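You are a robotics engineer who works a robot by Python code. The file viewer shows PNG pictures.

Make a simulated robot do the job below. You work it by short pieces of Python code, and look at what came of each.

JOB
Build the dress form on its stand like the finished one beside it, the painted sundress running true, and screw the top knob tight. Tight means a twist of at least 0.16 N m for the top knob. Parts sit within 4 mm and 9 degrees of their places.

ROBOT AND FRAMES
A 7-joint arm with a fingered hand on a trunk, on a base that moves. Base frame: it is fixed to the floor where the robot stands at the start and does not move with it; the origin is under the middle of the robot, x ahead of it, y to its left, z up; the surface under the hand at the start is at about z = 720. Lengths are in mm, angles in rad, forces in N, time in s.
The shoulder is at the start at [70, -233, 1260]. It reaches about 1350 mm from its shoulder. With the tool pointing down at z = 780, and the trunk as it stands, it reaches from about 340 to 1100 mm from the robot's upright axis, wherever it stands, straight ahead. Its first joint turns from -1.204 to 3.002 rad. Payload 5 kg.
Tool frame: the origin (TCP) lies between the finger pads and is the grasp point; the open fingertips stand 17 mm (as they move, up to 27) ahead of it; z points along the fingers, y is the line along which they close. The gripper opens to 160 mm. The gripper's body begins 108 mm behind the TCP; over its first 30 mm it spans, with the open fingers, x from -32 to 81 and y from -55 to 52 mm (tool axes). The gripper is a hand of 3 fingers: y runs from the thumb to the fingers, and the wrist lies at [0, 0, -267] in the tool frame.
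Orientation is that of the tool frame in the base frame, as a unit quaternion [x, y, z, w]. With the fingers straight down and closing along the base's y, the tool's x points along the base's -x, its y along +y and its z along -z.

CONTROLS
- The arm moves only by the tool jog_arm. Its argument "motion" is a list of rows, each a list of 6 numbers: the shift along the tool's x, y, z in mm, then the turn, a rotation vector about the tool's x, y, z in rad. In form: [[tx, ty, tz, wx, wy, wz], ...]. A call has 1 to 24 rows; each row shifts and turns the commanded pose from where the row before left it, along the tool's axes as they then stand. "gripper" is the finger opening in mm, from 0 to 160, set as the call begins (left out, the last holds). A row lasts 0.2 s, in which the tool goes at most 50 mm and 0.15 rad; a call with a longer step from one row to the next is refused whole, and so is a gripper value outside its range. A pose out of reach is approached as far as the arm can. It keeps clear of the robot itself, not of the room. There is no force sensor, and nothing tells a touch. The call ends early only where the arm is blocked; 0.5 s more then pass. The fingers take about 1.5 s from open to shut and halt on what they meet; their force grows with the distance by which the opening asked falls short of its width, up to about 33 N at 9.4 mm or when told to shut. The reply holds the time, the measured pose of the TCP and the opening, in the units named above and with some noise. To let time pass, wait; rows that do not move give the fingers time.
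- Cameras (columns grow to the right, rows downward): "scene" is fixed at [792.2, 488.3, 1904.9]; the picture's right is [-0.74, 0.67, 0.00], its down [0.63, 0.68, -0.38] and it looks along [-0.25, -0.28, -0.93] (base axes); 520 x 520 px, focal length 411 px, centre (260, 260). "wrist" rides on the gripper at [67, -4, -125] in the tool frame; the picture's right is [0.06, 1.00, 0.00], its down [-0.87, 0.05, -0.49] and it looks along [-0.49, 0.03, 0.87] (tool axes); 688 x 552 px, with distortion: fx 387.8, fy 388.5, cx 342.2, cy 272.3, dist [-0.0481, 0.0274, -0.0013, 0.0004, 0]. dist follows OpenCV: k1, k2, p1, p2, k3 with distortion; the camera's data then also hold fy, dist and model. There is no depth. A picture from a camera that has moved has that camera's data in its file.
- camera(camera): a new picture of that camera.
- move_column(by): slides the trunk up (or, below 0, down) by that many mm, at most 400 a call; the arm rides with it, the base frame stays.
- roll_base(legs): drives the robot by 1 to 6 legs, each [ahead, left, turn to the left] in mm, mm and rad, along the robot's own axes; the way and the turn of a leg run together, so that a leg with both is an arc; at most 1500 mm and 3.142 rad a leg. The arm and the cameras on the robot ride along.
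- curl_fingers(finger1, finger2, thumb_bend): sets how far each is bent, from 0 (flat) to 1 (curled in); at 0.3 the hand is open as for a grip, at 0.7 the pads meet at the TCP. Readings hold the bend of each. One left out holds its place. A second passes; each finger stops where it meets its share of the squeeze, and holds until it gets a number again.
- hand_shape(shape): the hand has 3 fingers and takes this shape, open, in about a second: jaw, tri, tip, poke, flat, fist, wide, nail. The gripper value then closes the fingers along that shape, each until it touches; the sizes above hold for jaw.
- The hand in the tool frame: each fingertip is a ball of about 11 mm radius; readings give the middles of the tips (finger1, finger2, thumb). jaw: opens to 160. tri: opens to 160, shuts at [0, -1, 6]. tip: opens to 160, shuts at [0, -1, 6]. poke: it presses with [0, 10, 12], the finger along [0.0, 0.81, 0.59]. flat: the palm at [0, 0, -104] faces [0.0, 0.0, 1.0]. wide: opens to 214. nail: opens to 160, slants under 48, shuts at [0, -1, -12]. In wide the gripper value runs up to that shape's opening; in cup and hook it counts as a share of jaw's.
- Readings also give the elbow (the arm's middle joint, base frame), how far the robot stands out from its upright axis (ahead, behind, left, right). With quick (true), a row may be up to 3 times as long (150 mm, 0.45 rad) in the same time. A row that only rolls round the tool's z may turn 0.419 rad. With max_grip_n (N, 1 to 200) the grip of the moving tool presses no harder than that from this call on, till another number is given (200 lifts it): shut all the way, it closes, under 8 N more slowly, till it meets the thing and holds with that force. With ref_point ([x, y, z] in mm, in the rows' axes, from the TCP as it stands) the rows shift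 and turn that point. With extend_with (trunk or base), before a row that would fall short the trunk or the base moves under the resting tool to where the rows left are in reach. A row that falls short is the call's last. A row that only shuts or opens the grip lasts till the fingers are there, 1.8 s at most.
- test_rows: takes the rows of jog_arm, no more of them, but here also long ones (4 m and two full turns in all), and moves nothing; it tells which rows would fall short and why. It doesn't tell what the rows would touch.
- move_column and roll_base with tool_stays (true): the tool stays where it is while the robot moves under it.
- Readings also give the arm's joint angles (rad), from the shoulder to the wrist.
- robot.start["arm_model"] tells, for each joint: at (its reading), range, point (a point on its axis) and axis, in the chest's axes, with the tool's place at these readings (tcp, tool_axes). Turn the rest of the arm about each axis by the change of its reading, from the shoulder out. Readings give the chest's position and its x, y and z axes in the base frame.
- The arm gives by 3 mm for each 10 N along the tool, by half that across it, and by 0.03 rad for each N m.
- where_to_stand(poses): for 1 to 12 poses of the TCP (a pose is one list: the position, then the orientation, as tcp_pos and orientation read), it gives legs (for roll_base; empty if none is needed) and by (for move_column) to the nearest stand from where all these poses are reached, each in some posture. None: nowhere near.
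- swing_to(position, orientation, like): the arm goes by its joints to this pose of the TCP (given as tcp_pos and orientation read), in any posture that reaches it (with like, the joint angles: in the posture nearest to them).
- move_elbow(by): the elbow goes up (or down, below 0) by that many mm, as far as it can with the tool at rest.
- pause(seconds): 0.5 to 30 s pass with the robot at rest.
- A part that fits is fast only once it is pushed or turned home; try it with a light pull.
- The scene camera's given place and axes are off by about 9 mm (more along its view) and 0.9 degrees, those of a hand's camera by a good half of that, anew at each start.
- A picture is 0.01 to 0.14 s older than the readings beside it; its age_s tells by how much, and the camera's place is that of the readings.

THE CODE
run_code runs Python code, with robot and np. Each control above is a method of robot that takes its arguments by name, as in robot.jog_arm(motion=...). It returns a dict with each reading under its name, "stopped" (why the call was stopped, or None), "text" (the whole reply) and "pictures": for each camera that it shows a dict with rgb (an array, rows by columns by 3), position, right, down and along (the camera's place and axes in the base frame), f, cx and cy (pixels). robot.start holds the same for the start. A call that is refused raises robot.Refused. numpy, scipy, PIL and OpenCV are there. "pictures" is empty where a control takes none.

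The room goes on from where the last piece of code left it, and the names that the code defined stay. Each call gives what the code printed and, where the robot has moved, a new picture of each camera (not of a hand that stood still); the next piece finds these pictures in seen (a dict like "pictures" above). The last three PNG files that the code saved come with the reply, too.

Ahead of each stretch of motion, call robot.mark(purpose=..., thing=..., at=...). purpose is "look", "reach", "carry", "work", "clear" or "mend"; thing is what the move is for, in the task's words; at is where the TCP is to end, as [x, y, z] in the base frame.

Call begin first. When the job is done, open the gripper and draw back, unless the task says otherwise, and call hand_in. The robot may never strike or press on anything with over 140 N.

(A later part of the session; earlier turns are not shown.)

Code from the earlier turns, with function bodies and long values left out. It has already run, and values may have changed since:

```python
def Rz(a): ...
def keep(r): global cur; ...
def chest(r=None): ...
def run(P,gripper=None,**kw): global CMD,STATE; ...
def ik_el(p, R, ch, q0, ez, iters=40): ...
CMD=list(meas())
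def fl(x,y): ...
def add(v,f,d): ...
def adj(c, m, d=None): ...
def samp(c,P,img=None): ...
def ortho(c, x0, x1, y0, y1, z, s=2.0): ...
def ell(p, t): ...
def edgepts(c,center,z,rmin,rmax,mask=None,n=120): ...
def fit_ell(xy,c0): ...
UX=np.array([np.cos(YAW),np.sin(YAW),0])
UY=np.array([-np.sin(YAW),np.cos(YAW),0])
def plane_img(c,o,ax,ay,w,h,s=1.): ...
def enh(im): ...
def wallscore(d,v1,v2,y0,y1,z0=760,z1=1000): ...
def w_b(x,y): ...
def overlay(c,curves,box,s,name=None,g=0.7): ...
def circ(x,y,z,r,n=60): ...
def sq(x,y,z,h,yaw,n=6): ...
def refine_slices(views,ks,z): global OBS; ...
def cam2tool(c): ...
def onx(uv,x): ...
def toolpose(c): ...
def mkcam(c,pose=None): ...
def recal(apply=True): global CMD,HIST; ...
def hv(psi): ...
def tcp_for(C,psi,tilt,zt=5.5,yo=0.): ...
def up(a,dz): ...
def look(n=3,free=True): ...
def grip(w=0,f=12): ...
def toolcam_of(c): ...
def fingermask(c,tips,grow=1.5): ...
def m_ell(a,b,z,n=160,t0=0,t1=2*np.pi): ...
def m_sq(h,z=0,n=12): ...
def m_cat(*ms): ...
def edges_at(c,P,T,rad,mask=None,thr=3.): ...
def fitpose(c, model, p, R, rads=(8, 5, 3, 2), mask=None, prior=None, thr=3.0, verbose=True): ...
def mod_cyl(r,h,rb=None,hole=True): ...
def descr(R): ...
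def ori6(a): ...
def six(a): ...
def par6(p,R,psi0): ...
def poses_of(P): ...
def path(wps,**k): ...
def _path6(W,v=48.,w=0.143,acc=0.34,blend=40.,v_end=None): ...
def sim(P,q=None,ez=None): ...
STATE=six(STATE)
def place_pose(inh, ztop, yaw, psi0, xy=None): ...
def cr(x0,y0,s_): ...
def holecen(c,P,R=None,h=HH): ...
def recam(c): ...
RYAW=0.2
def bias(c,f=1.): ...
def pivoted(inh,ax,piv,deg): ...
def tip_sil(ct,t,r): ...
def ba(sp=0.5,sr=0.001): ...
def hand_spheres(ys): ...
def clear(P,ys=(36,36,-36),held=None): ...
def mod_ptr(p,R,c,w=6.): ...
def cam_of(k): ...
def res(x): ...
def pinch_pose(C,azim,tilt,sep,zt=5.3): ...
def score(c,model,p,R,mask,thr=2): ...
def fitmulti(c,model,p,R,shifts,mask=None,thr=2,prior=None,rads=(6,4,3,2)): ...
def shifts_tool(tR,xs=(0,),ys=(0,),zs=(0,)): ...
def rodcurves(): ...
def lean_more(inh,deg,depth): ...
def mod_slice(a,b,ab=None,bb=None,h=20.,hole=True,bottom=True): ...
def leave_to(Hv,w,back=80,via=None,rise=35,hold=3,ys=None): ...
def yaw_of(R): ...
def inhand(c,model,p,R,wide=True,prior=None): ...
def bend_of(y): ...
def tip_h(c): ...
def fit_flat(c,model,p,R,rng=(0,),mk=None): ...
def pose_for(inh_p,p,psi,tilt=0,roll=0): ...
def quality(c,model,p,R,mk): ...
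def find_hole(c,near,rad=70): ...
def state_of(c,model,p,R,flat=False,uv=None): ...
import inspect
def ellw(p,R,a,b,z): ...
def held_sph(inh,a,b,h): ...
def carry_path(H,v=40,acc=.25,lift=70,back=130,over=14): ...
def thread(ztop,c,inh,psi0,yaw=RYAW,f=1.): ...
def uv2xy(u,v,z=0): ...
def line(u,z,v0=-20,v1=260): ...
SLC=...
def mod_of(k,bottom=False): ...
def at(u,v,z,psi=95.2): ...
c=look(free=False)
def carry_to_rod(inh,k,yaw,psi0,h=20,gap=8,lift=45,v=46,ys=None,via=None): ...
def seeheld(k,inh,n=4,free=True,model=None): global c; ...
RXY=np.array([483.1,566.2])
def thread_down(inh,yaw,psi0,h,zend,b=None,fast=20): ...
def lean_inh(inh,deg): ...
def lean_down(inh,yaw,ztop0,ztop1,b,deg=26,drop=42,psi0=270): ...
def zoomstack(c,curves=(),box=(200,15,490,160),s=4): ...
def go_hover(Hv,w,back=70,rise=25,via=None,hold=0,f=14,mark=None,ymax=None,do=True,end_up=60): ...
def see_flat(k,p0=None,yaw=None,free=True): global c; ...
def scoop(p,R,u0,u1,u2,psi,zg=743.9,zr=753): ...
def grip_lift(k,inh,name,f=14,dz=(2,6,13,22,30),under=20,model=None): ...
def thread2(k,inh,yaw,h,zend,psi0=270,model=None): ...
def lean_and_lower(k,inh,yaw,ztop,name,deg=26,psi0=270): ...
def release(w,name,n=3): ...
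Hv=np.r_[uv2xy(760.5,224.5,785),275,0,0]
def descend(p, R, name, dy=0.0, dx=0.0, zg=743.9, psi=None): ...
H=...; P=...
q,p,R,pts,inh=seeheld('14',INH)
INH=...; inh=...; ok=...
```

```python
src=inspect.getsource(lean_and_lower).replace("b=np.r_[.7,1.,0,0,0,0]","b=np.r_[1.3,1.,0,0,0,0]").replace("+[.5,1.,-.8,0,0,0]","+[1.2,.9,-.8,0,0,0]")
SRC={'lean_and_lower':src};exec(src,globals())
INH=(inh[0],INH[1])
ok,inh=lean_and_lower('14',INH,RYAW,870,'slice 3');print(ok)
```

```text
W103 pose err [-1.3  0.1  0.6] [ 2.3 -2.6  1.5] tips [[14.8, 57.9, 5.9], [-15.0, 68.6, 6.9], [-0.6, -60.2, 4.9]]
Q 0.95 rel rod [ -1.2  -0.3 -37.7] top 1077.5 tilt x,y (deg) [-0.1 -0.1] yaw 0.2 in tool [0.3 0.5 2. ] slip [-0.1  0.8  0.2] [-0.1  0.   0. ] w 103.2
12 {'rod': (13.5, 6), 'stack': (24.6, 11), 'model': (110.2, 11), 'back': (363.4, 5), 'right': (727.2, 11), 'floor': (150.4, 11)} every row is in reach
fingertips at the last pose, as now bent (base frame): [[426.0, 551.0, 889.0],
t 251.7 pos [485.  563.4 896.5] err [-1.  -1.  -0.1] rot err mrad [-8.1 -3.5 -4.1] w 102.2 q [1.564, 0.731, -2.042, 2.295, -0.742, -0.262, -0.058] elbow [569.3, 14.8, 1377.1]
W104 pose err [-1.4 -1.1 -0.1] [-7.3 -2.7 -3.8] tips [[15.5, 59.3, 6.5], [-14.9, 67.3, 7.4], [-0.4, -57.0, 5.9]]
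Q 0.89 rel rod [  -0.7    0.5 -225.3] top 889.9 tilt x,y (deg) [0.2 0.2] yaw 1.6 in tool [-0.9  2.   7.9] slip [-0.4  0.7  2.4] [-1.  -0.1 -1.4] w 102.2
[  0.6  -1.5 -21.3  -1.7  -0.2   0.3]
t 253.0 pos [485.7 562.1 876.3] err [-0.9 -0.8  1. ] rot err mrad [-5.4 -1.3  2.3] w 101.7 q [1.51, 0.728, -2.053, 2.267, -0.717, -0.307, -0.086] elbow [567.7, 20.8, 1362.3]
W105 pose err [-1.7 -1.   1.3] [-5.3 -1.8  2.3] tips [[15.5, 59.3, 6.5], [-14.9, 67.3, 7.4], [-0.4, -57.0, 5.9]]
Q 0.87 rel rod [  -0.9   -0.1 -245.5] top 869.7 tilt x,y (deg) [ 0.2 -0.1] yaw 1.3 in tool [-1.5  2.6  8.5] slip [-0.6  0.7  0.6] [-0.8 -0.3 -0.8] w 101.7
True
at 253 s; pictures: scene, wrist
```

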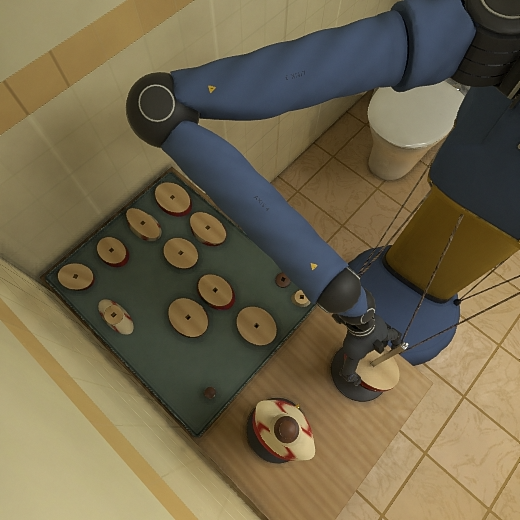

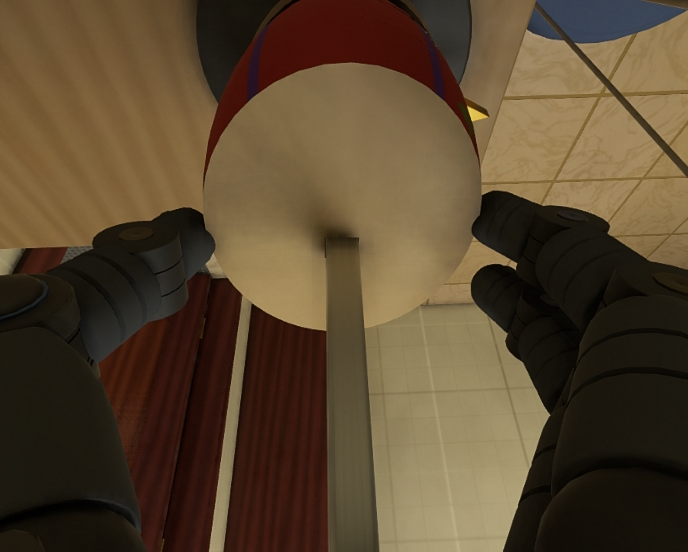

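```python
STACK=[870,74]
release(112,'slice 3',2)
Hv=np.r_[uv2xy(502.5,-261,785),275,0,0]
ok=go_hover(Hv,106,mark='slice 4',back=85,rise=15,end_up=35,do=False)
P_=path([STATE,Hv]);q_=np.array(cur['joint angles'])
for ez in(1330,1380):
    q2,e,E=ik_el(Hv[:3],ori6(Hv),chest(),np.array([1.44,1.3,-2.09,1.6,-1.0,0,-1.3]),ez);print(q2.round(2),E,E@UX,E@UY)
```

```text
released 254.2 110.4 [[15.2, 66.7, 6.2], [-14.9, 67.3, 7.4], [-0.7, -66.0, 5.0]]
19 {'rod': (29.5, 0), 'stack': (-11.0, 0), 'model': (106.5, 0), 'back': (361.3, 0), 'right': (22.0, 18), 'floor': (41.5, 18)} every row is in reach
fingertips at the last pose, as now bent (base frame): [[459.0, -237.0, 781.0], [456.0, -207.0, 780.0], [589.0, -210.0, 782.0]]
[-0.8  1.4  0.3  1.6 -1.1 -0.1 -1.5] [ 143.2 -261.7 1330. ] 119.32758445184923 -273.3949764840915
[ 1.6  1.6 -2.2  1.7 -1.  -0.1 -1.5] [ 171.5 -262.4 1380. ] 147.5357886803967 -276.5887130136387
at 254 s; pictures: scene, wrist
```

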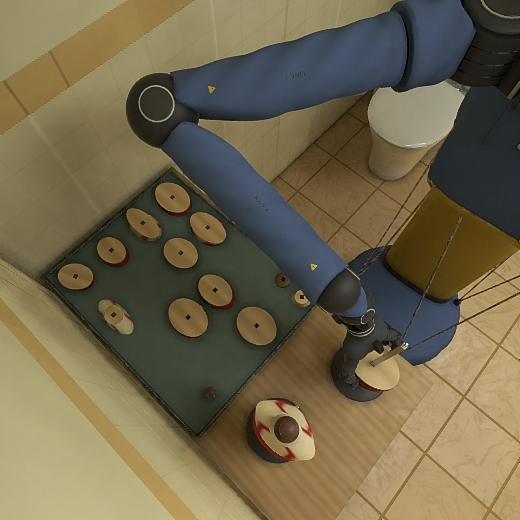

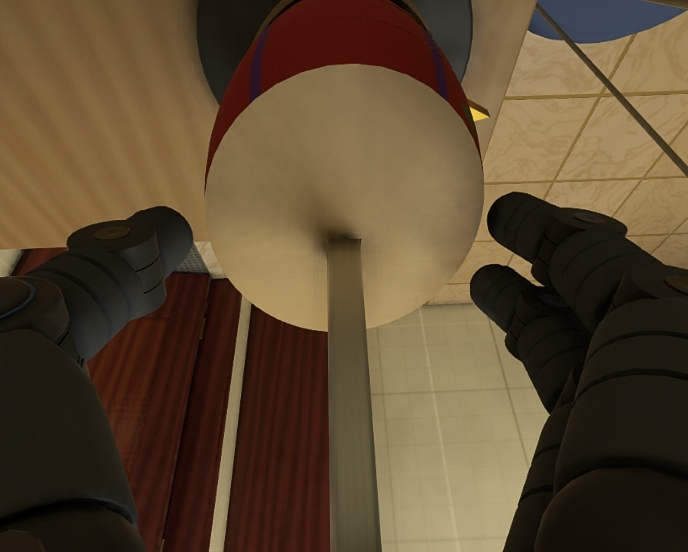

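```python
if go_hover(Hv,106,mark='slice 4',back=85,rise=15,end_up=35):
    q,p,R,pts,inh=see_flat('1')
    overlay(c,[(pts,(0,255,0)),(line(437.5,722.4,-340,-100),(255,0,0)),(line(437.5,732.4,-340,-100),(255,255,0))],(0,0,688,552),2,'a.png',.6)
```

```text
19 {'rod': (29.5, 0), 'stack': (-11.0, 0), 'model': (106.5, 0), 'back': (361.3, 0), 'right': (22.0, 18), 'floor': (41.5, 18)} every row is in reach
fingertips at the last pose, as now bent (base frame): [[459.0, -237.0, 781.0], [456.0, -207.0, 780.0], [589.0, -210.0, 782.0]]
t 259.0 pos [ 524.5 -216.   786.6] err [ 0.8 -0.7  1.6] rot err mrad [-2.9  2.7 -3.8] w 103.6 q [1.468, 1.632, -2.023, 1.693, -1.018, -0.068, -1.464] elbow [163.2, -259.5, 1381.1]
W106 pose err [ 0.5 -0.6  2. ] [-3.3  1.4 -2.6] tips [[15.1, 63.0, 5.8], [-14.7, 62.7, 6.6], [-0.2, -64.6, 4.6]]
Q 1.00 [ 522.4 -214.3  742.2] tilt x,y (deg) [-0.  0.] yaw 4.7 in tool [-1.9  1.6 44.8] [0.003, 0.002, -1.0] tips [[-61.3, -17.1, 39.2], [-61.1, 12.7, 38.3], [66.3, -1.4, 40.1]]
u,v 501.2 -259.8 hand u,v,z 502.9 -261.6 787.0
at 259 s; pictures: scene, wrist, a.png
```

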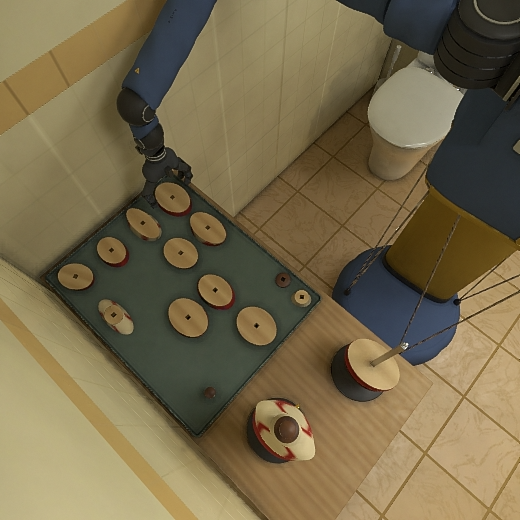

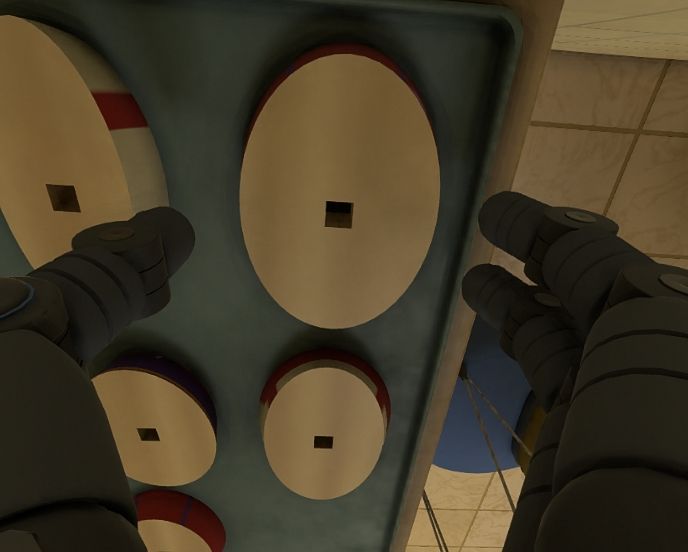

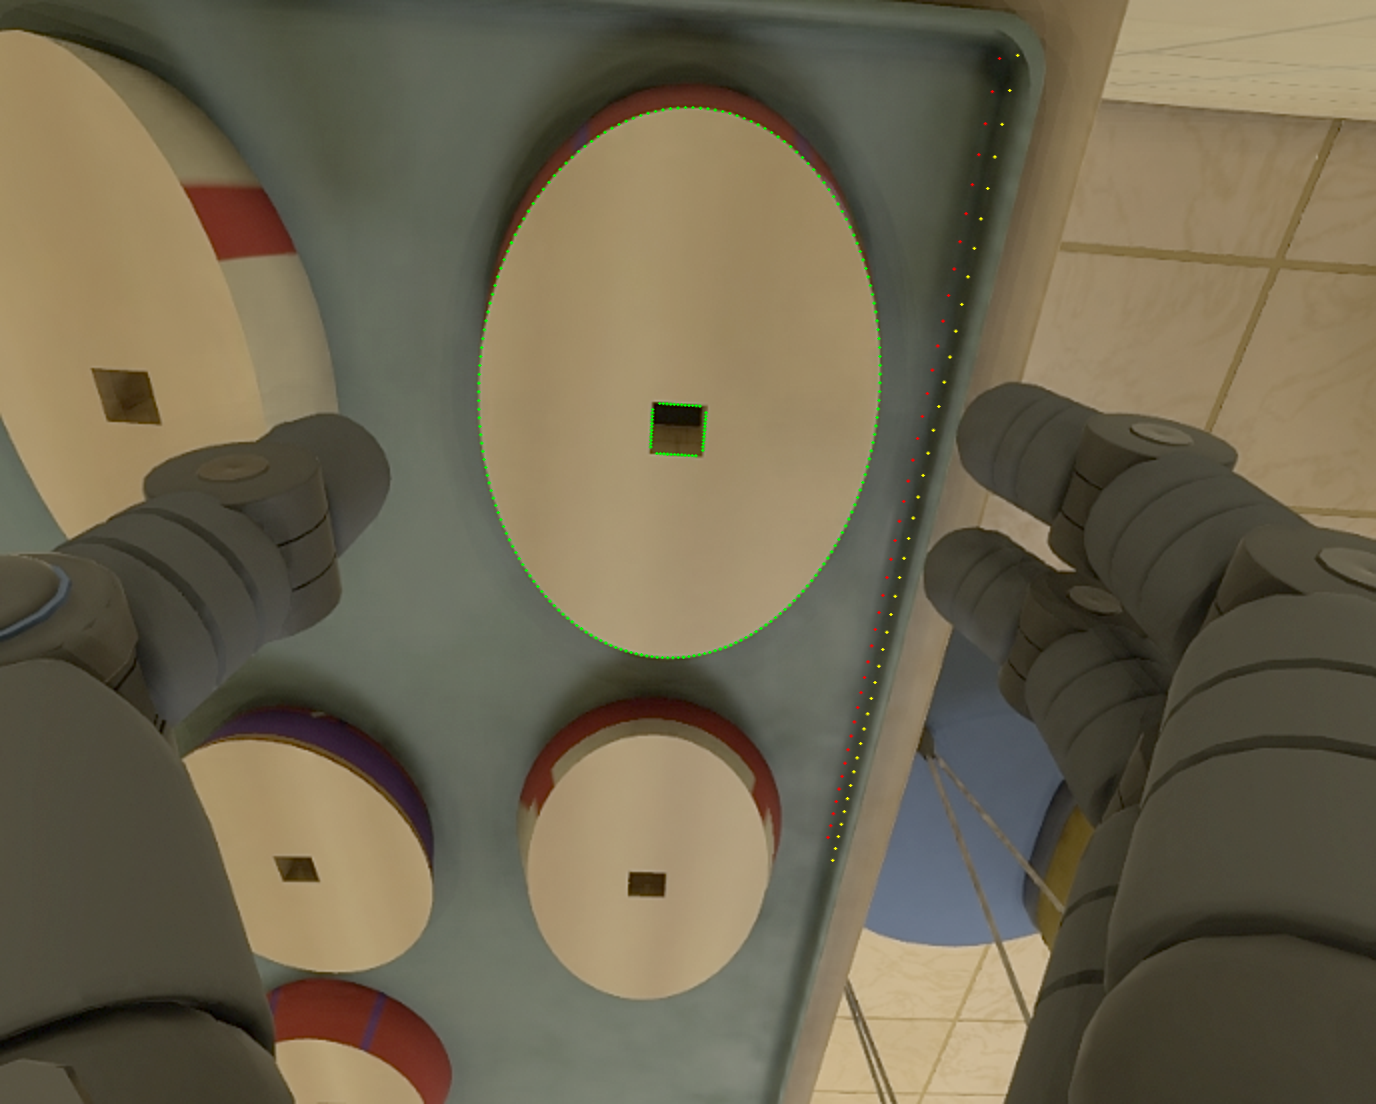

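```python
P=scoop(p,R,502.3,516.4,511.6,274.8,zg=743.6)
robot.mark(purpose='reach',thing='slice 4',at=P[-1,:3].tolist())
run(P)
q,p,R,pts,inh=see_flat('1',uv2xy(508,-259.8,743),4.7,free=False)
ok=False
if q>.9 and inh[0][2]<2.5:
    ok,INH=grip_lift('1',inh,'slice 4',under=16)
if ok:
    H,P,ok,cl=carry_to_rod(INH,'1',RYAW,270,v=46);print(ok)
```

```text
t 261.8 pos [ 532.5 -213.5  742.6] err [ 0.3 -0.7  1. ] rot err mrad [-2.9  2.7  2.5] w 103.7 q [1.396, 1.567, -2.056, 1.639, -0.913, -0.052, -1.452] elbow [196.7, -250.4, 1372.5]
W107 pose err [ 0.2 -0.4  1.9] [-2.1  2.8  2.5] tips [[15.1, 63.0, 5.8], [-15.5, 63.7, 6.8], [-0.2, -64.6, 4.6]]
Q 0.94 [ 528.8 -213.8  742.6] tilt x,y (deg) [-0. -0.] yaw 5.5 in tool [0.4 3.7 0.8] [0.002, 0.003, -1.0] tips [[-59.4, -14.2, -4.7], [-59.9, 16.4, -5.8], [68.3, -0.1, -4.0]]
u,v 507.7 -260.0 hand u,v,z 511.4 -259.6 743.5
t 263.1 w 88.5 tips [[15.5, 53.2, 5.7], [-14.8, 53.9, 6.4], [-0.3, -56.8, 5.2]] bend [0.49, 0.48, 0.48] None
t 264.5 pos [ 533.7 -214.9  773.7] err [ 1.5 -2.1  2.1] rot err mrad [-2.8 -0.1 -0.3] w 88.5 q [1.419, 1.602, -2.007, 1.67, -0.984, -0.061, -1.456] elbow [176.7, -253.0, 1378.4]
W108 pose err [ 1.  -1.8  2.5] [-3.9  0.2  1.3] tips [[15.5, 53.2, 5.7], [-14.8, 53.9, 6.4], [-0.3, -56.8, 5.2]]
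Q 0.90 [ 533.9 -214.4  772.9] tilt x,y (deg) [-0.3 -0.2] yaw 6.3 in tool [-0.1 -0.7  1.2] [0.006, 0.006, -1.0] tips [[-54.3, -14.3, -4.1], [-54.2, 16.0, -5.0], [56.1, -1.2, -4.3]]
Q 0.90 rel rod [  51.1 -781.4 -342.3] top 772.9 tilt x,y (deg) [-0.3 -0.2] yaw 6.3 in tool [-0.1 -0.7  1.2] slip [-0.5 -4.4  0.3] [ 0.1 -0.2 -0.8] w 88.5
22 {'rod': (10.4, 19), 'stack': (233.6, 14), 'model': (142.5, 18), 'back': (369.5, 21), 'right': (30.6, 0), 'floor': (37.7, 0)} every row is in reach
fingertips at the last pose, as now bent (base frame): [[427.0, 552.0, 1139.0], [426.0, 582.0, 1138.0], [537.0, 565.0, 1140.0]]
True
at 265 s; pictures: scene, wrist
```

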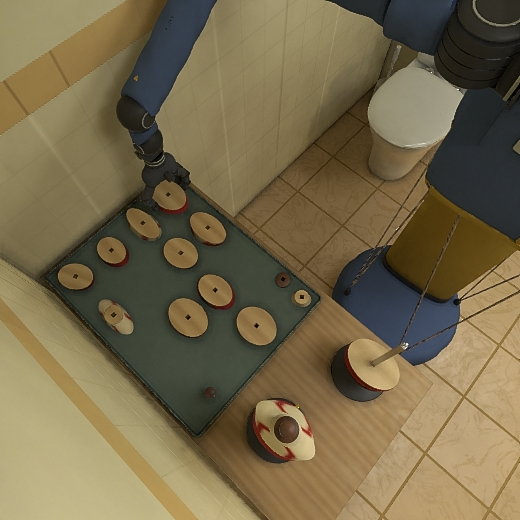

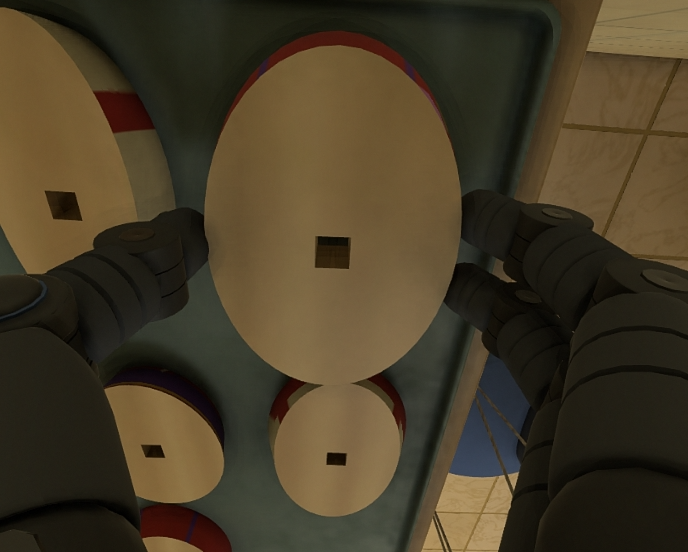

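```python
robot.mark(purpose='carry',thing='slice 4',at=H[:3].tolist());run(P)
q,p,R,pts,inh=seeheld('1',INH)
ok=False
if q>.85 and np.linalg.norm(inh[0]-INH[0])<1.5:
    INH=inh
    ok,inh=thread2('1',INH,RYAW,20,1078);print(ok)
```

```text
t 270.2 pos [ 479.   566.8 1144.8] err [-3.1 -0.1  0.4] rot err mrad [-2.   2.9  6.5] w 88.1 q [2.086, 0.417, -1.862, 2.353, -1.196, 0.29, 0.511] elbow [570.4, 176.9, 1647.3]
W109 pose err [-2.4 -0.1  0.5] [-1.1  3.1  5.9] tips [[15.5, 53.2, 5.7], [-15.4, 53.6, 6.0], [-0.3, -56.8, 5.2]]
Q 0.88 rel rod [-1.9  0.5 28.1] top 1143.3 tilt x,y (deg) [0.7 0.1] yaw 0.5 in tool [-0.7 -1.2  1.6] slip [-0.6 -0.5  0.4] [-0.6  0.   0.1] w 88.1
t 271.4 pos [ 480.5  565.6 1124. ] err [-2.6 -0.6 -0. ] rot err mrad [-1.2  3.   8.4] w 88.1 q [2.056, 0.408, -1.88, 2.36, -1.194, 0.236, 0.518] elbow [579.8, 182.1, 1632.3]
W110 pose err [-3.1 -1.2  0.3] [-0.6  2.3  7.1] tips [[15.5, 53.2, 5.7], [-15.4, 53.6, 6.0], [-0.3, -56.8, 5.2]]
Q 0.88 rel rod [-1.7 -1.4  7.4] top 1122.6 tilt x,y (deg) [-0.1 -0. ] yaw 0.7 in tool [-0.7 -1.1  1.7] slip [0.  0.1 0.1] [ 0.2 -0.1 -0.1] w 88.1
offset to correct [2.  0.6]
t 273.3 pos [ 481.2  566.2 1079.8] err [-3.7 -0.5  0.4] rot err mrad [-1.2  3.   8.4] w 87.5 q [1.99, 0.391, -1.927, 2.349, -1.18, 0.145, 0.51] elbow [594.3, 192.3, 1599.5]
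W111 pose err [-2.7 -0.1  0.3] [-1.   2.5  6.9] tips [[15.5, 53.2, 5.7], [-15.4, 53.6, 6.0], [0.2, -56.6, 5.4]]
Q 0.80 rel rod [ -0.6   0.3 -37.2] top 1078.0 tilt x,y (deg) [-1.7  0.1] yaw 1.4 in tool [-0.8  0.   1.7] slip [-0.1  1.2  0.1] [ 1.8  0.1 -0.8] w 87.5
True
at 273 s; pictures: scene, wrist
```

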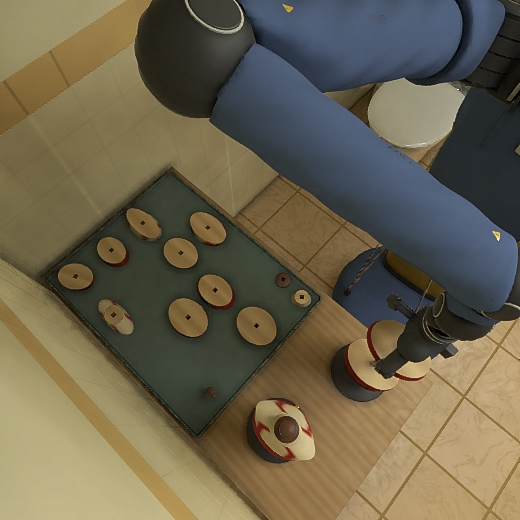

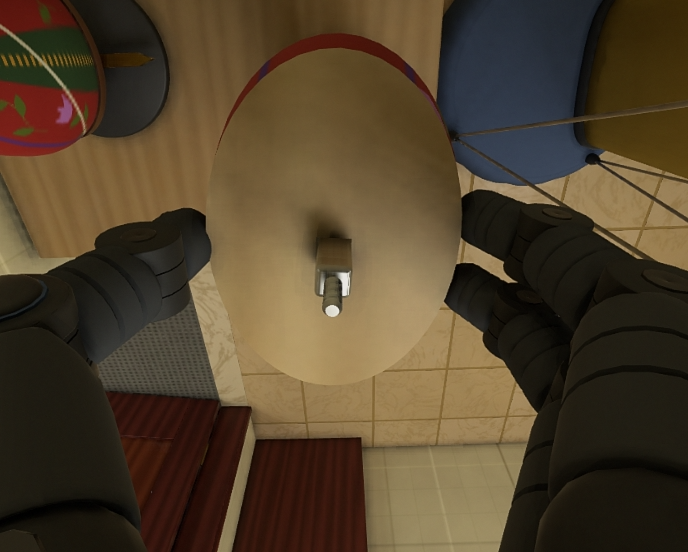

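```python
INH=(inh[0],INH[1])
ok,inh=lean_and_lower('1',INH,RYAW,890,'slice 4');print(ok)
```

```text
W112 pose err [-1.9 -0.4  0.3] [-0.   2.7  6.6] tips [[15.1, 54.6, 5.9], [-16.0, 64.9, 5.7], [-0.3, -55.0, 5.4]]
Q 0.88 rel rod [ -0.5   0.2 -37.4] top 1077.8 tilt x,y (deg) [0.2 0.1] yaw 0.6 in tool [-0.9  0.7  1.9] slip [-0.1  0.7  0.2] [-0.1  0.1 -0.1] w 95.3
12 {'rod': (13.5, 6), 'stack': (25.0, 11), 'model': (111.6, 11), 'back': (366.0, 11), 'right': (728.2, 11), 'floor': (170.8, 11)} every row is in reach
fingertips at the last pose, as now bent (base frame): [[430.0, 551.0, 908.0],
t 277.0 pos [484.9 561.4 916.9] err [-1.1 -1.7  0.3] rot err mrad [0.9 1.7 4.1] w 93.8 q [1.576, 0.738, -2.019, 2.318, -0.771, -0.265, -0.009] elbow [568.2, 15.0, 1388.1]
W113 pose err [-1.4 -1.3  0.3] [-0.1  1.1  2.6] tips [[15.1, 54.6, 5.9], [-15.4, 65.0, 6.2], [0.1, -53.7, 4.6]]
Q 0.90 rel rod [   0.3    1.  -205.6] top 909.6 tilt x,y (deg) [ 0.5 -1.8] yaw 2.4 in tool [-2.4  1.1  9.3] slip [-0.7 -0.3  3.3] [-1.3 -1.7 -1.8] w 93.8
[ -0.5  -2.  -20.4  -2.2  -1.8   0.4]
t 278.3 pos [483.1 560.2 896.4] err [-2.4 -0.9  0.2] rot err mrad [1.6 2.  0.7] w 93.0 q [1.552, 0.717, -2.03, 2.307, -0.785, -0.316, 0.031] elbow [570.2, 25.7, 1375.1]
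W114 pose err [-1.8 -1.1  0.8] [1.5 1.3 0. ] tips [[15.5, 53.0, 5.5], [-15.4, 65.0, 6.2], [0.1, -53.7, 4.6]]
Q 0.88 rel rod [  -0.1    0.6 -226.6] top 888.6 tilt x,y (deg) [ 0.2 -0.2] yaw 0.9 in tool [-3.5  0.9 10.7] slip [-1.1 -0.2  1.4] [-0.4 -0.1 -0.6] w 93.0
True
at 278 s; pictures: scene, wrist
```

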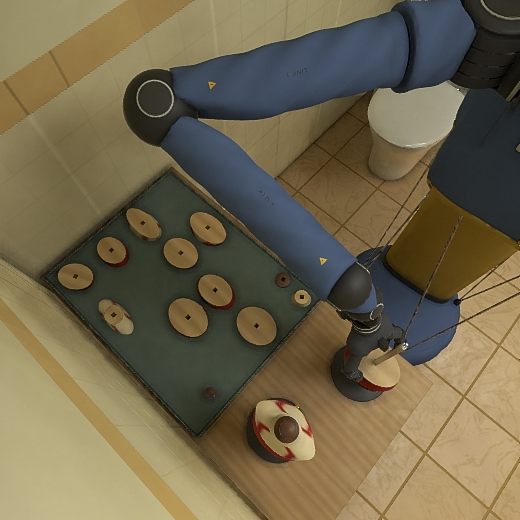

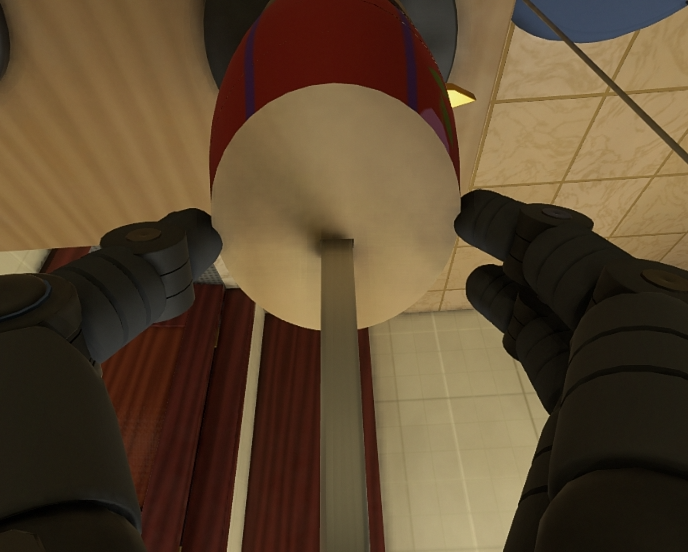

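```python
STACK=[890,74]
release(104,'slice 4',2)
Hv=np.r_[uv2xy(630,63,785),95,0,0]
if go_hover(Hv,98,mark='slice 5',back=85,rise=15,end_up=40):
    q,p,R,pts,inh=see_flat('9',uv2xy(633,63,743))
    mk=fingermask(c,cur['fingertips'],0)
    p11,R11,pts11=fitpose(c,mod_slice(65.5,47.4),uv2xy(746,62.5,743),Rz(np.radians(5)),rads=(14,10,6,4,3,2),mask=mk,thr=2,prior=[8,8,.7,.003,.003,.15])
    print('11: u,v',p11@UX,p11@UY,yaw_of(R11))
    overlay(c,[(pts,(0,255,0)),(pts11,(0,255,255))],(0,0,688,552),2,'a.png',.6)
```

```text
released 279.5 105.8 [[14.4, 62.1, 6.2], [-15.2, 64.4, 6.8], [0.0, -63.8, 4.8]]
23 {'rod': (26.9, 0), 'stack': (-11.0, 0), 'model': (111.9, 0), 'back': (266.8, 22), 'right': (389.0, 22), 'floor': (41.4, 22)} every row is in reach
fingertips at the last pose, as now bent (base frame): [[682.0, 139.0, 781.0], [687.0, 109.0, 780.0], [558.0, 112.0, 782.0]]
t 285.1 pos [621.7 119.3 786.4] err [-0.2  0.5  1.4] rot err mrad [-5.5 -3.1  1.8] w 96.4 q [1.496, 1.182, -2.075, 1.927, -1.038, -0.227, 2.325] elbow [398.3, -165.8, 1369.6]
W115 pose err [0.  0.2 1.1] [-5.7 -2.6  1.7] tips [[15.0, 58.6, 6.4], [-15.1, 59.1, 7.4], [0.3, -60.5, 6.3]]
Q 1.00 [625.6 119.6 742.9] tilt x,y (deg) [ 0. -0.] yaw 5.6 in tool [ 0.5  3.6 43.2] [-0.006, 0.003, -1.0] tips [[55.0, 14.2, 36.8], [55.3, -15.9, 36.0], [-64.2, 0.5, 36.7]]
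u,v 633.8 63.5 hand u,v,z 630.1 63.2 786.1
fit n 82 med 0.10 inl 0.98 sd [0.2 0.  0.3 0.2 0.1 0.3]
11: u,v 744.9714687094839 63.183114235054454 4.123974282245507
at 285 s; pictures: scene, wrist, a.png
```

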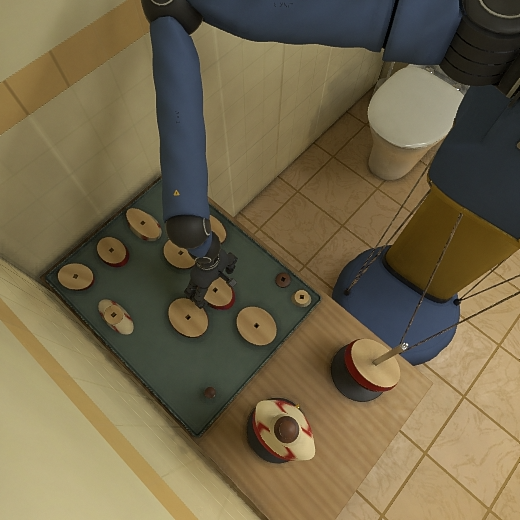

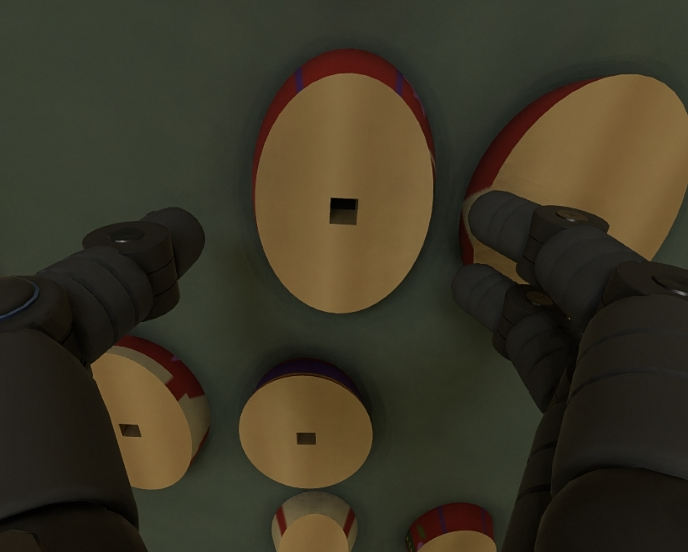

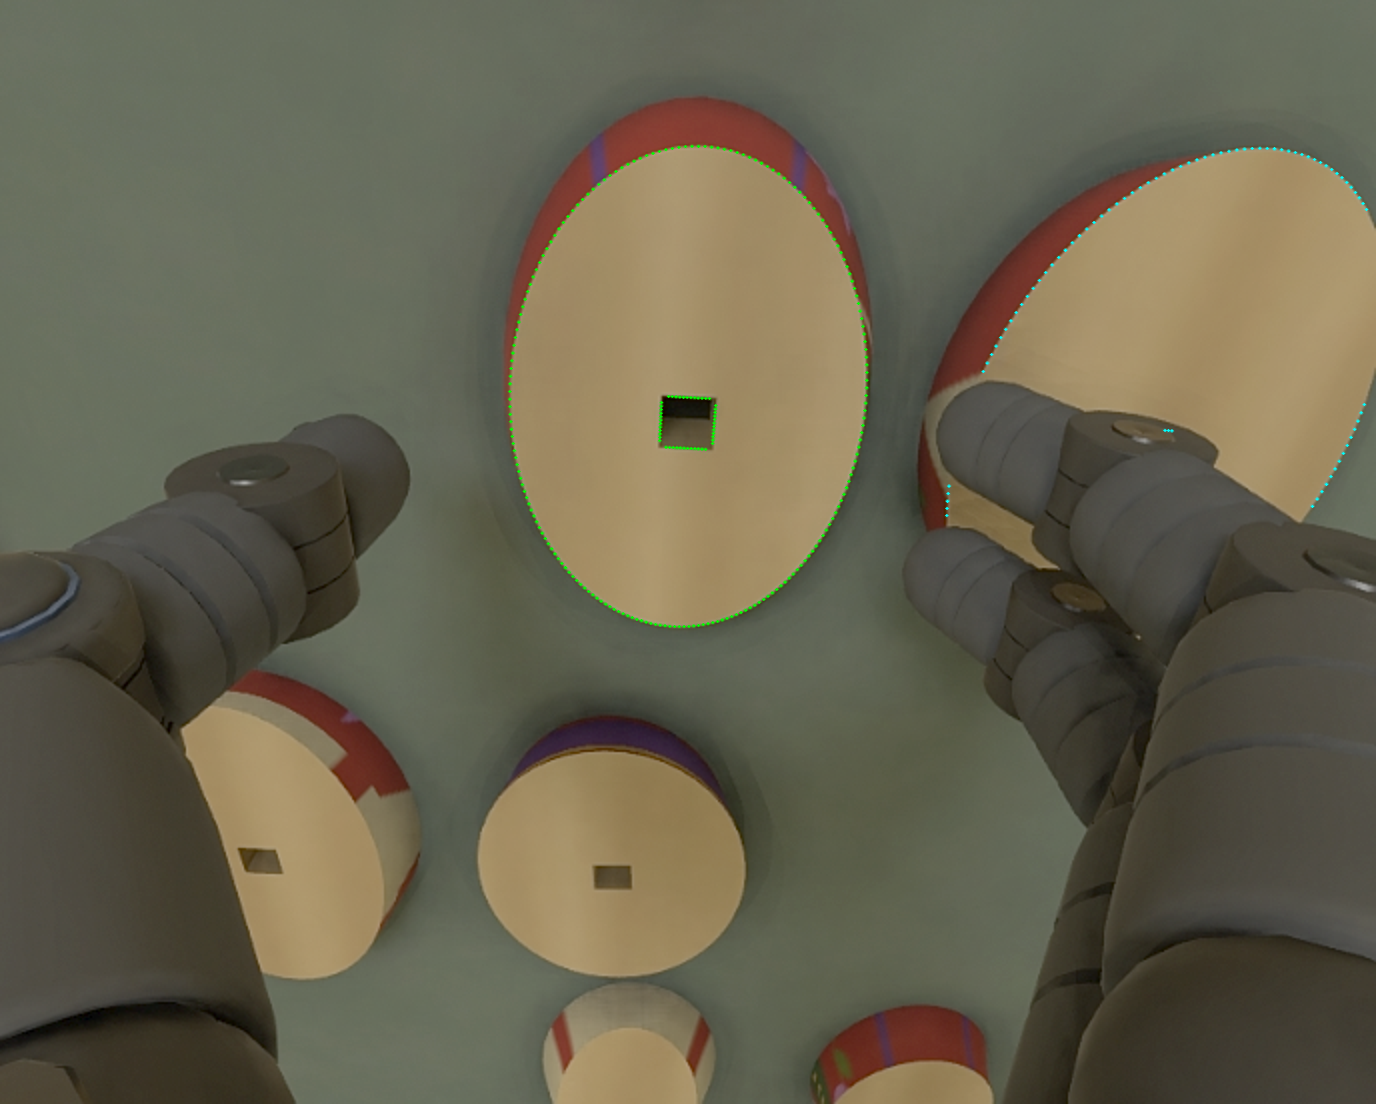

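```python
descend(p,R,'slice 5',dy=6.,zg=743.8)
q,p,R,pts,inh=see_flat('9',p,yaw_of(R),free=False)
ok=False
if q>.9 and inh[0][2]<2.5:
    inh=(inh[0]-[0,5,0],inh[1])
    ok,INH=grip_lift('9',inh,'slice 5',under=16)
if ok:
    H,P,ok,cl=carry_to_rod(INH,'9',RYAW+180,270,v=46);print(ok)
```

```text
t 286.6 pos [620.  118.4 745. ] err [ 0.4 -0.4  2.3] rot err mrad [-2.8 -0.1  0.3] w 96.4 q [1.405, 1.159, -2.049, 1.878, -0.983, -0.253, 2.283] elbow [401.5, -159.5, 1345.7]
W116 pose err [-0.5 -0.8  2.2] [-3.7  0.3  0.3] tips [[15.0, 58.6, 6.4], [-15.1, 59.1, 7.4], [0.3, -60.5, 6.3]]
Q 0.96 [625.7 118.7 743.7] tilt x,y (deg) [-0.  -0.1] yaw 5.4 in tool [0.1 6.6 1.2] [-0.005, -0.001, -1.0] tips [[52.0, 15.0, -5.4], [52.5, -15.1, -6.2], [-67.1, 0.0, -5.0]]
u,v 633.7 62.6 hand u,v,z 627.1 62.5 744.9
t 287.8 w 77.3 tips [[14.6, 48.7, 6.5], [-15.3, 50.4, 5.9], [-0.4, -50.9, 4.8]] bend [0.51, 0.5, 0.5] None
t 289.2 pos [620.  117.8 774.3] err [ 0.4 -1.   1.6] rot err mrad [-2.7 -3.  -1. ] w 77.2 q [1.436, 1.185, -2.025, 1.915, -1.038, -0.243, 2.302] elbow [393.8, -169.0, 1356.4]
W117 pose err [-0.8 -0.6  1.2] [-2.9 -1.2 -1. ] tips [[14.6, 48.7, 6.5], [-15.3, 50.4, 5.9], [-0.4, -50.9, 4.8]]
Q 0.97 rel rod [ 136.5 -449.3 -343.4] top 771.8 tilt x,y (deg) [0.7 0.2] yaw 6.2 in tool [-0.5  0.4  2.1] slip [-0.6 -1.2  1. ] [ 0.9 -0.2 -0.8] w 77.2
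24 {'rod': (9.8, 21), 'stack': (174.9, 11), 'model': (138.8, 15), 'back': (274.0, 0), 'right': (383.3, 0), 'floor': (39.7, 0)} every row is in reach
fingertips at the last pose, as now bent (base frame): [[432.0, 552.0, 1140.0], [431.0, 582.0, 1140.0], [532.0, 566.0, 1140.0]]
True
at 289 s; pictures: scene, wrist
```

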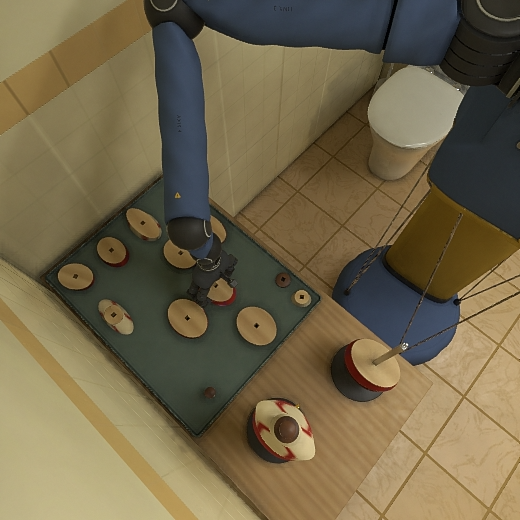

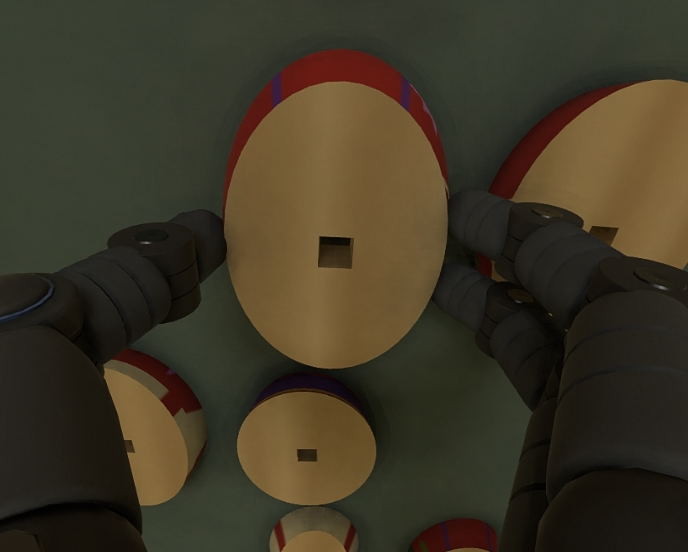

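```python
robot.mark(purpose='carry',thing='slice 5',at=H[:3].tolist());run(P)
q,p,R,pts,inh=seeheld('9',INH)
ok=False
if q>.85 and np.linalg.norm(inh[0]-INH[0])<2.5:
    INH=inh
    ok,inh=thread2('9',INH,RYAW+180,20,1078);print(ok)
```

```text
t 295.1 pos [ 479.7  565.7 1146.1] err [-3.6 -0.8  0.8] rot err mrad [ 0.1 -1.   3.1] w 76.6 q [2.114, 0.415, -1.901, 2.353, -1.15, 0.29, 0.503] elbow [566.6, 175.2, 1661.0]
W118 pose err [-3.1 -0.3  0.6] [ 0.1 -1.4  2.3] tips [[14.6, 48.7, 6.5], [-15.0, 49.6, 6.2], [-0.4, -50.9, 4.8]]
Q 0.94 rel rod [-3.  -0.2 28.3] top 1143.5 tilt x,y (deg) [0.1 0. ] yaw -179.7 in tool [-0.6  0.4  2.5] slip [-0.1 -0.1  0.3] [-0.1  0.1 -0. ] w 76.6
t 296.3 pos [ 483.7  567.3 1125.1] err [-1.2  1.   0.2] rot err mrad [-0.8  1.3  3.1] w 76.6 q [2.08, 0.408, -1.918, 2.349, -1.148, 0.248, 0.497] elbow [574.4, 180.3, 1643.2]
W119 pose err [-2.1  0.8  0.9] [-0.5  1.3  2. ] tips [[14.6, 48.7, 6.5], [-15.0, 49.6, 6.2], [-0.4, -50.9, 4.8]]
Q 0.94 rel rod [-0.3  0.7  8.1] top 1123.3 tilt x,y (deg) [-0.  0.] yaw -179.6 in tool [-0.6  0.4  2.5] slip [-0.  0.  0.] [ 0.1  0.  -0. ] w 76.6
offset to correct [ 0.6 -1.5]
t 298.4 pos [ 483.7  564.2 1080.1] err [-1.8 -0.7  0.5] rot err mrad [-0.8  1.3  3.1] w 65.5 q [2.016, 0.393, -1.963, 2.346, -1.134, 0.155, 0.49] elbow [590.0, 191.3, 1615.6]
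W120 pose err [-2.5 -0.2  0.3] [-2.   0.8  2.3] tips [[15.0, 43.4, 1.7], [-14.9, 43.0, 1.3], [-0.2, -44.1, -0.1]]
Q 0.30 [ 481.8  565.  1085.5] tilt x,y (deg) [1.4 5.7] yaw 179.5 in tool [-0.3  1.3 -5.5] [-0.1, -0.011, -0.995] tips [[42.0, 14.6, -9.2], [41.7, -15.1, -5.8], [-45.4, -0.5, -4.9]]
Q 0.30 rel rod [ -1.   -2.  -29.7] top 1085.5 tilt x,y (deg) [1.4 5.7] yaw 179.5 in tool [-0.3  1.3 -5.5] slip [ 0.3  0.9 -8. ] [-1.2  5.6  0.9] w 65.5
False
at 298 s; pictures: scene, wrist
```

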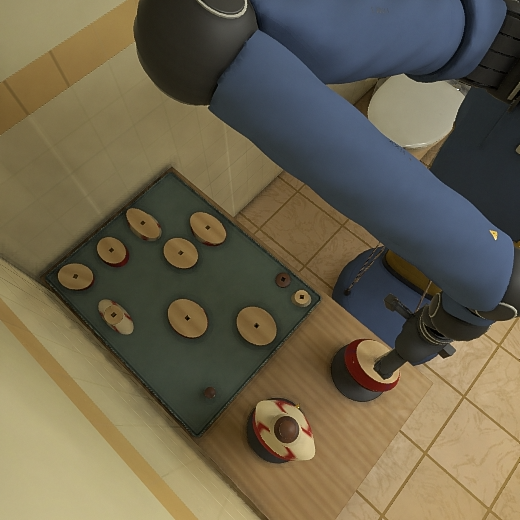

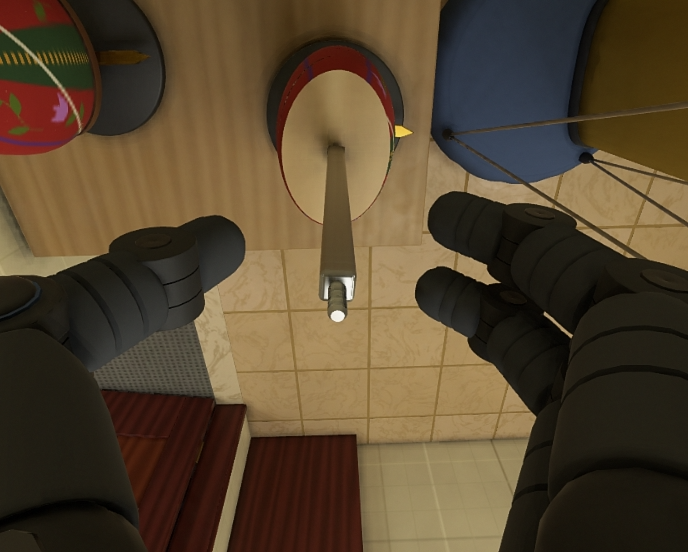

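```python
def see_top(k,ztop,c_=None,ab=None):
    cc=c_ or c;mk=fingermask(cc,cur['fingertips'],0);a,b=ab or SLC[k][:2]
    p,R,pts=fitpose(cc,mod_slice(a,b,hole=False),np.r_[RXY,ztop],Rz(0),rads=(8,5,3,2),mask=mk,thr=2,prior=[.8,.8,10,.02,.02,.15])
    print('top',p.round(1),descr(R));return p,R,pts
p,R,pts=see_top('9',910.)
overlay(c,[(pts,(0,255,0))],(240,20,440,240),5,'a.png',.6)
```

```text
fit n 182 med 0.06 inl 0.99 sd [0.1 0.  0.3 0.4 1.1 0.3]
top [482.1 567.  908.2] tilt x,y (deg) [0.3 0.7] yaw -1.1
at 298 s; pictures: a.png
```

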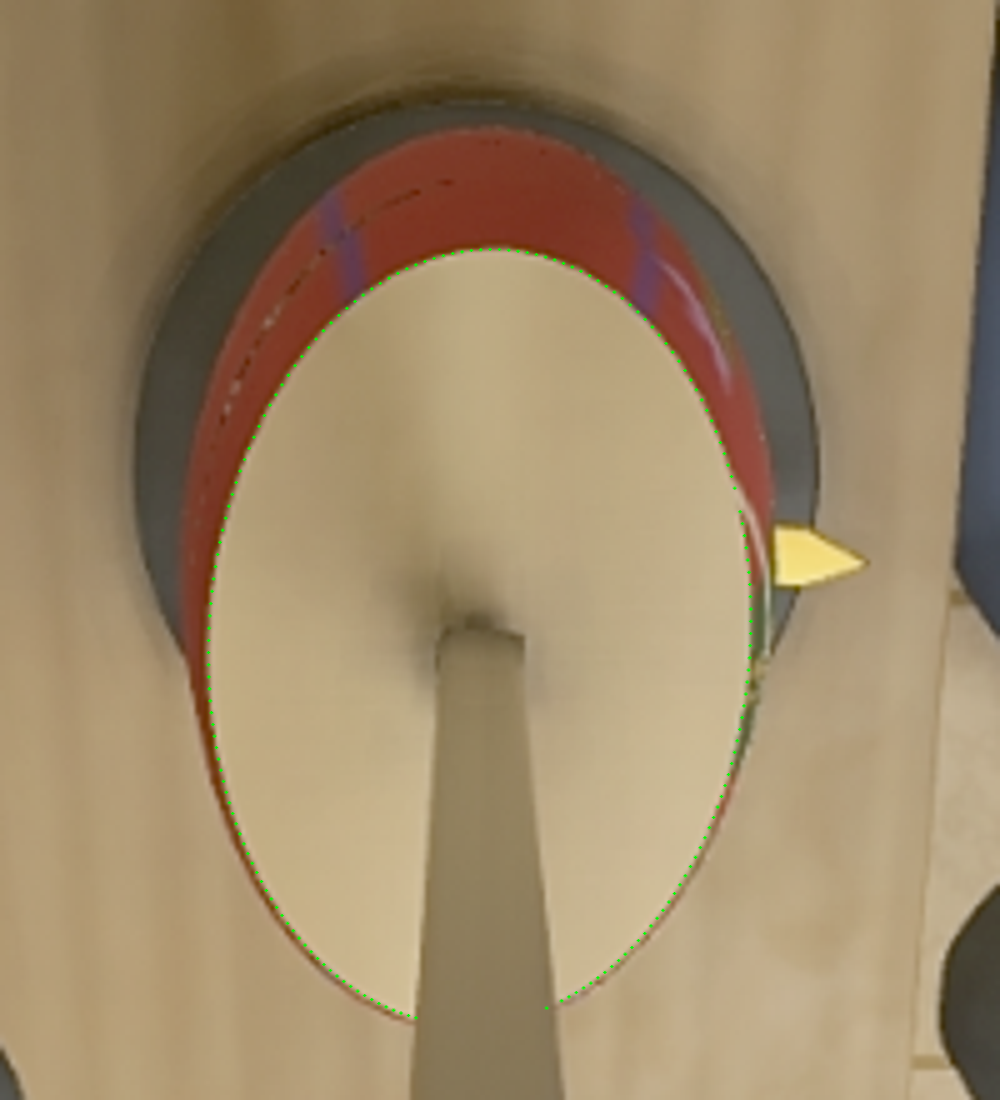

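```python
STACK=[909,72]
Hv=np.r_[SLC['4'][4],785,275,0,0]
if go_hover(Hv,88,mark='slice 6',back=70,rise=5,end_up=45):
    q,p,R,pts,inh=see_flat('4')
    overlay(c,[(pts,(0,255,0))],(0,0,688,552),2,'a.png',.6)
```

```text
21 {'rod': (34.5, 0), 'stack': (140.9, 3), 'model': (109.7, 2), 'back': (143.2, 20), 'right': (21.1, 20), 'floor': (41.8, 20)} every row is in reach
fingertips at the last pose, as now bent (base frame): [[736.0, -213.0, 786.0], [733.0, -183.0, 787.0], [821.0, -190.0, 788.0]]
t 303.1 pos [ 778.1 -194.   787.6] err [ 0.6 -0.5  2.6] rot err mrad [-1.6  4.2 -1. ] w 87.9 q [1.621, 1.175, -2.22, 1.201, -1.007, 0.218, -1.422] elbow [402.7, -166.0, 1368.1]
W121 pose err [ 0.6 -0.4  2.8] [-1.2  3.8 -1.6] tips [[15.1, 54.3, 7.1], [-14.5, 54.1, 5.5], [0.4, -55.6, 3.9]]
Q 0.99 [ 776.1 -193.1  742.5] tilt x,y (deg) [-0.   0.4] yaw 4.8 in tool [-1.1  1.8 45.3] [-0.005, 0.004, -1.0] tips [[-52.3, -16.5, 38.3], [-52.2, 13.1, 40.0], [57.6, -1.6, 41.1]]
u,v 755.8 -261.3 hand u,v,z 757.8 -262.3 787.8
at 303 s; pictures: scene, wrist, a.png
```

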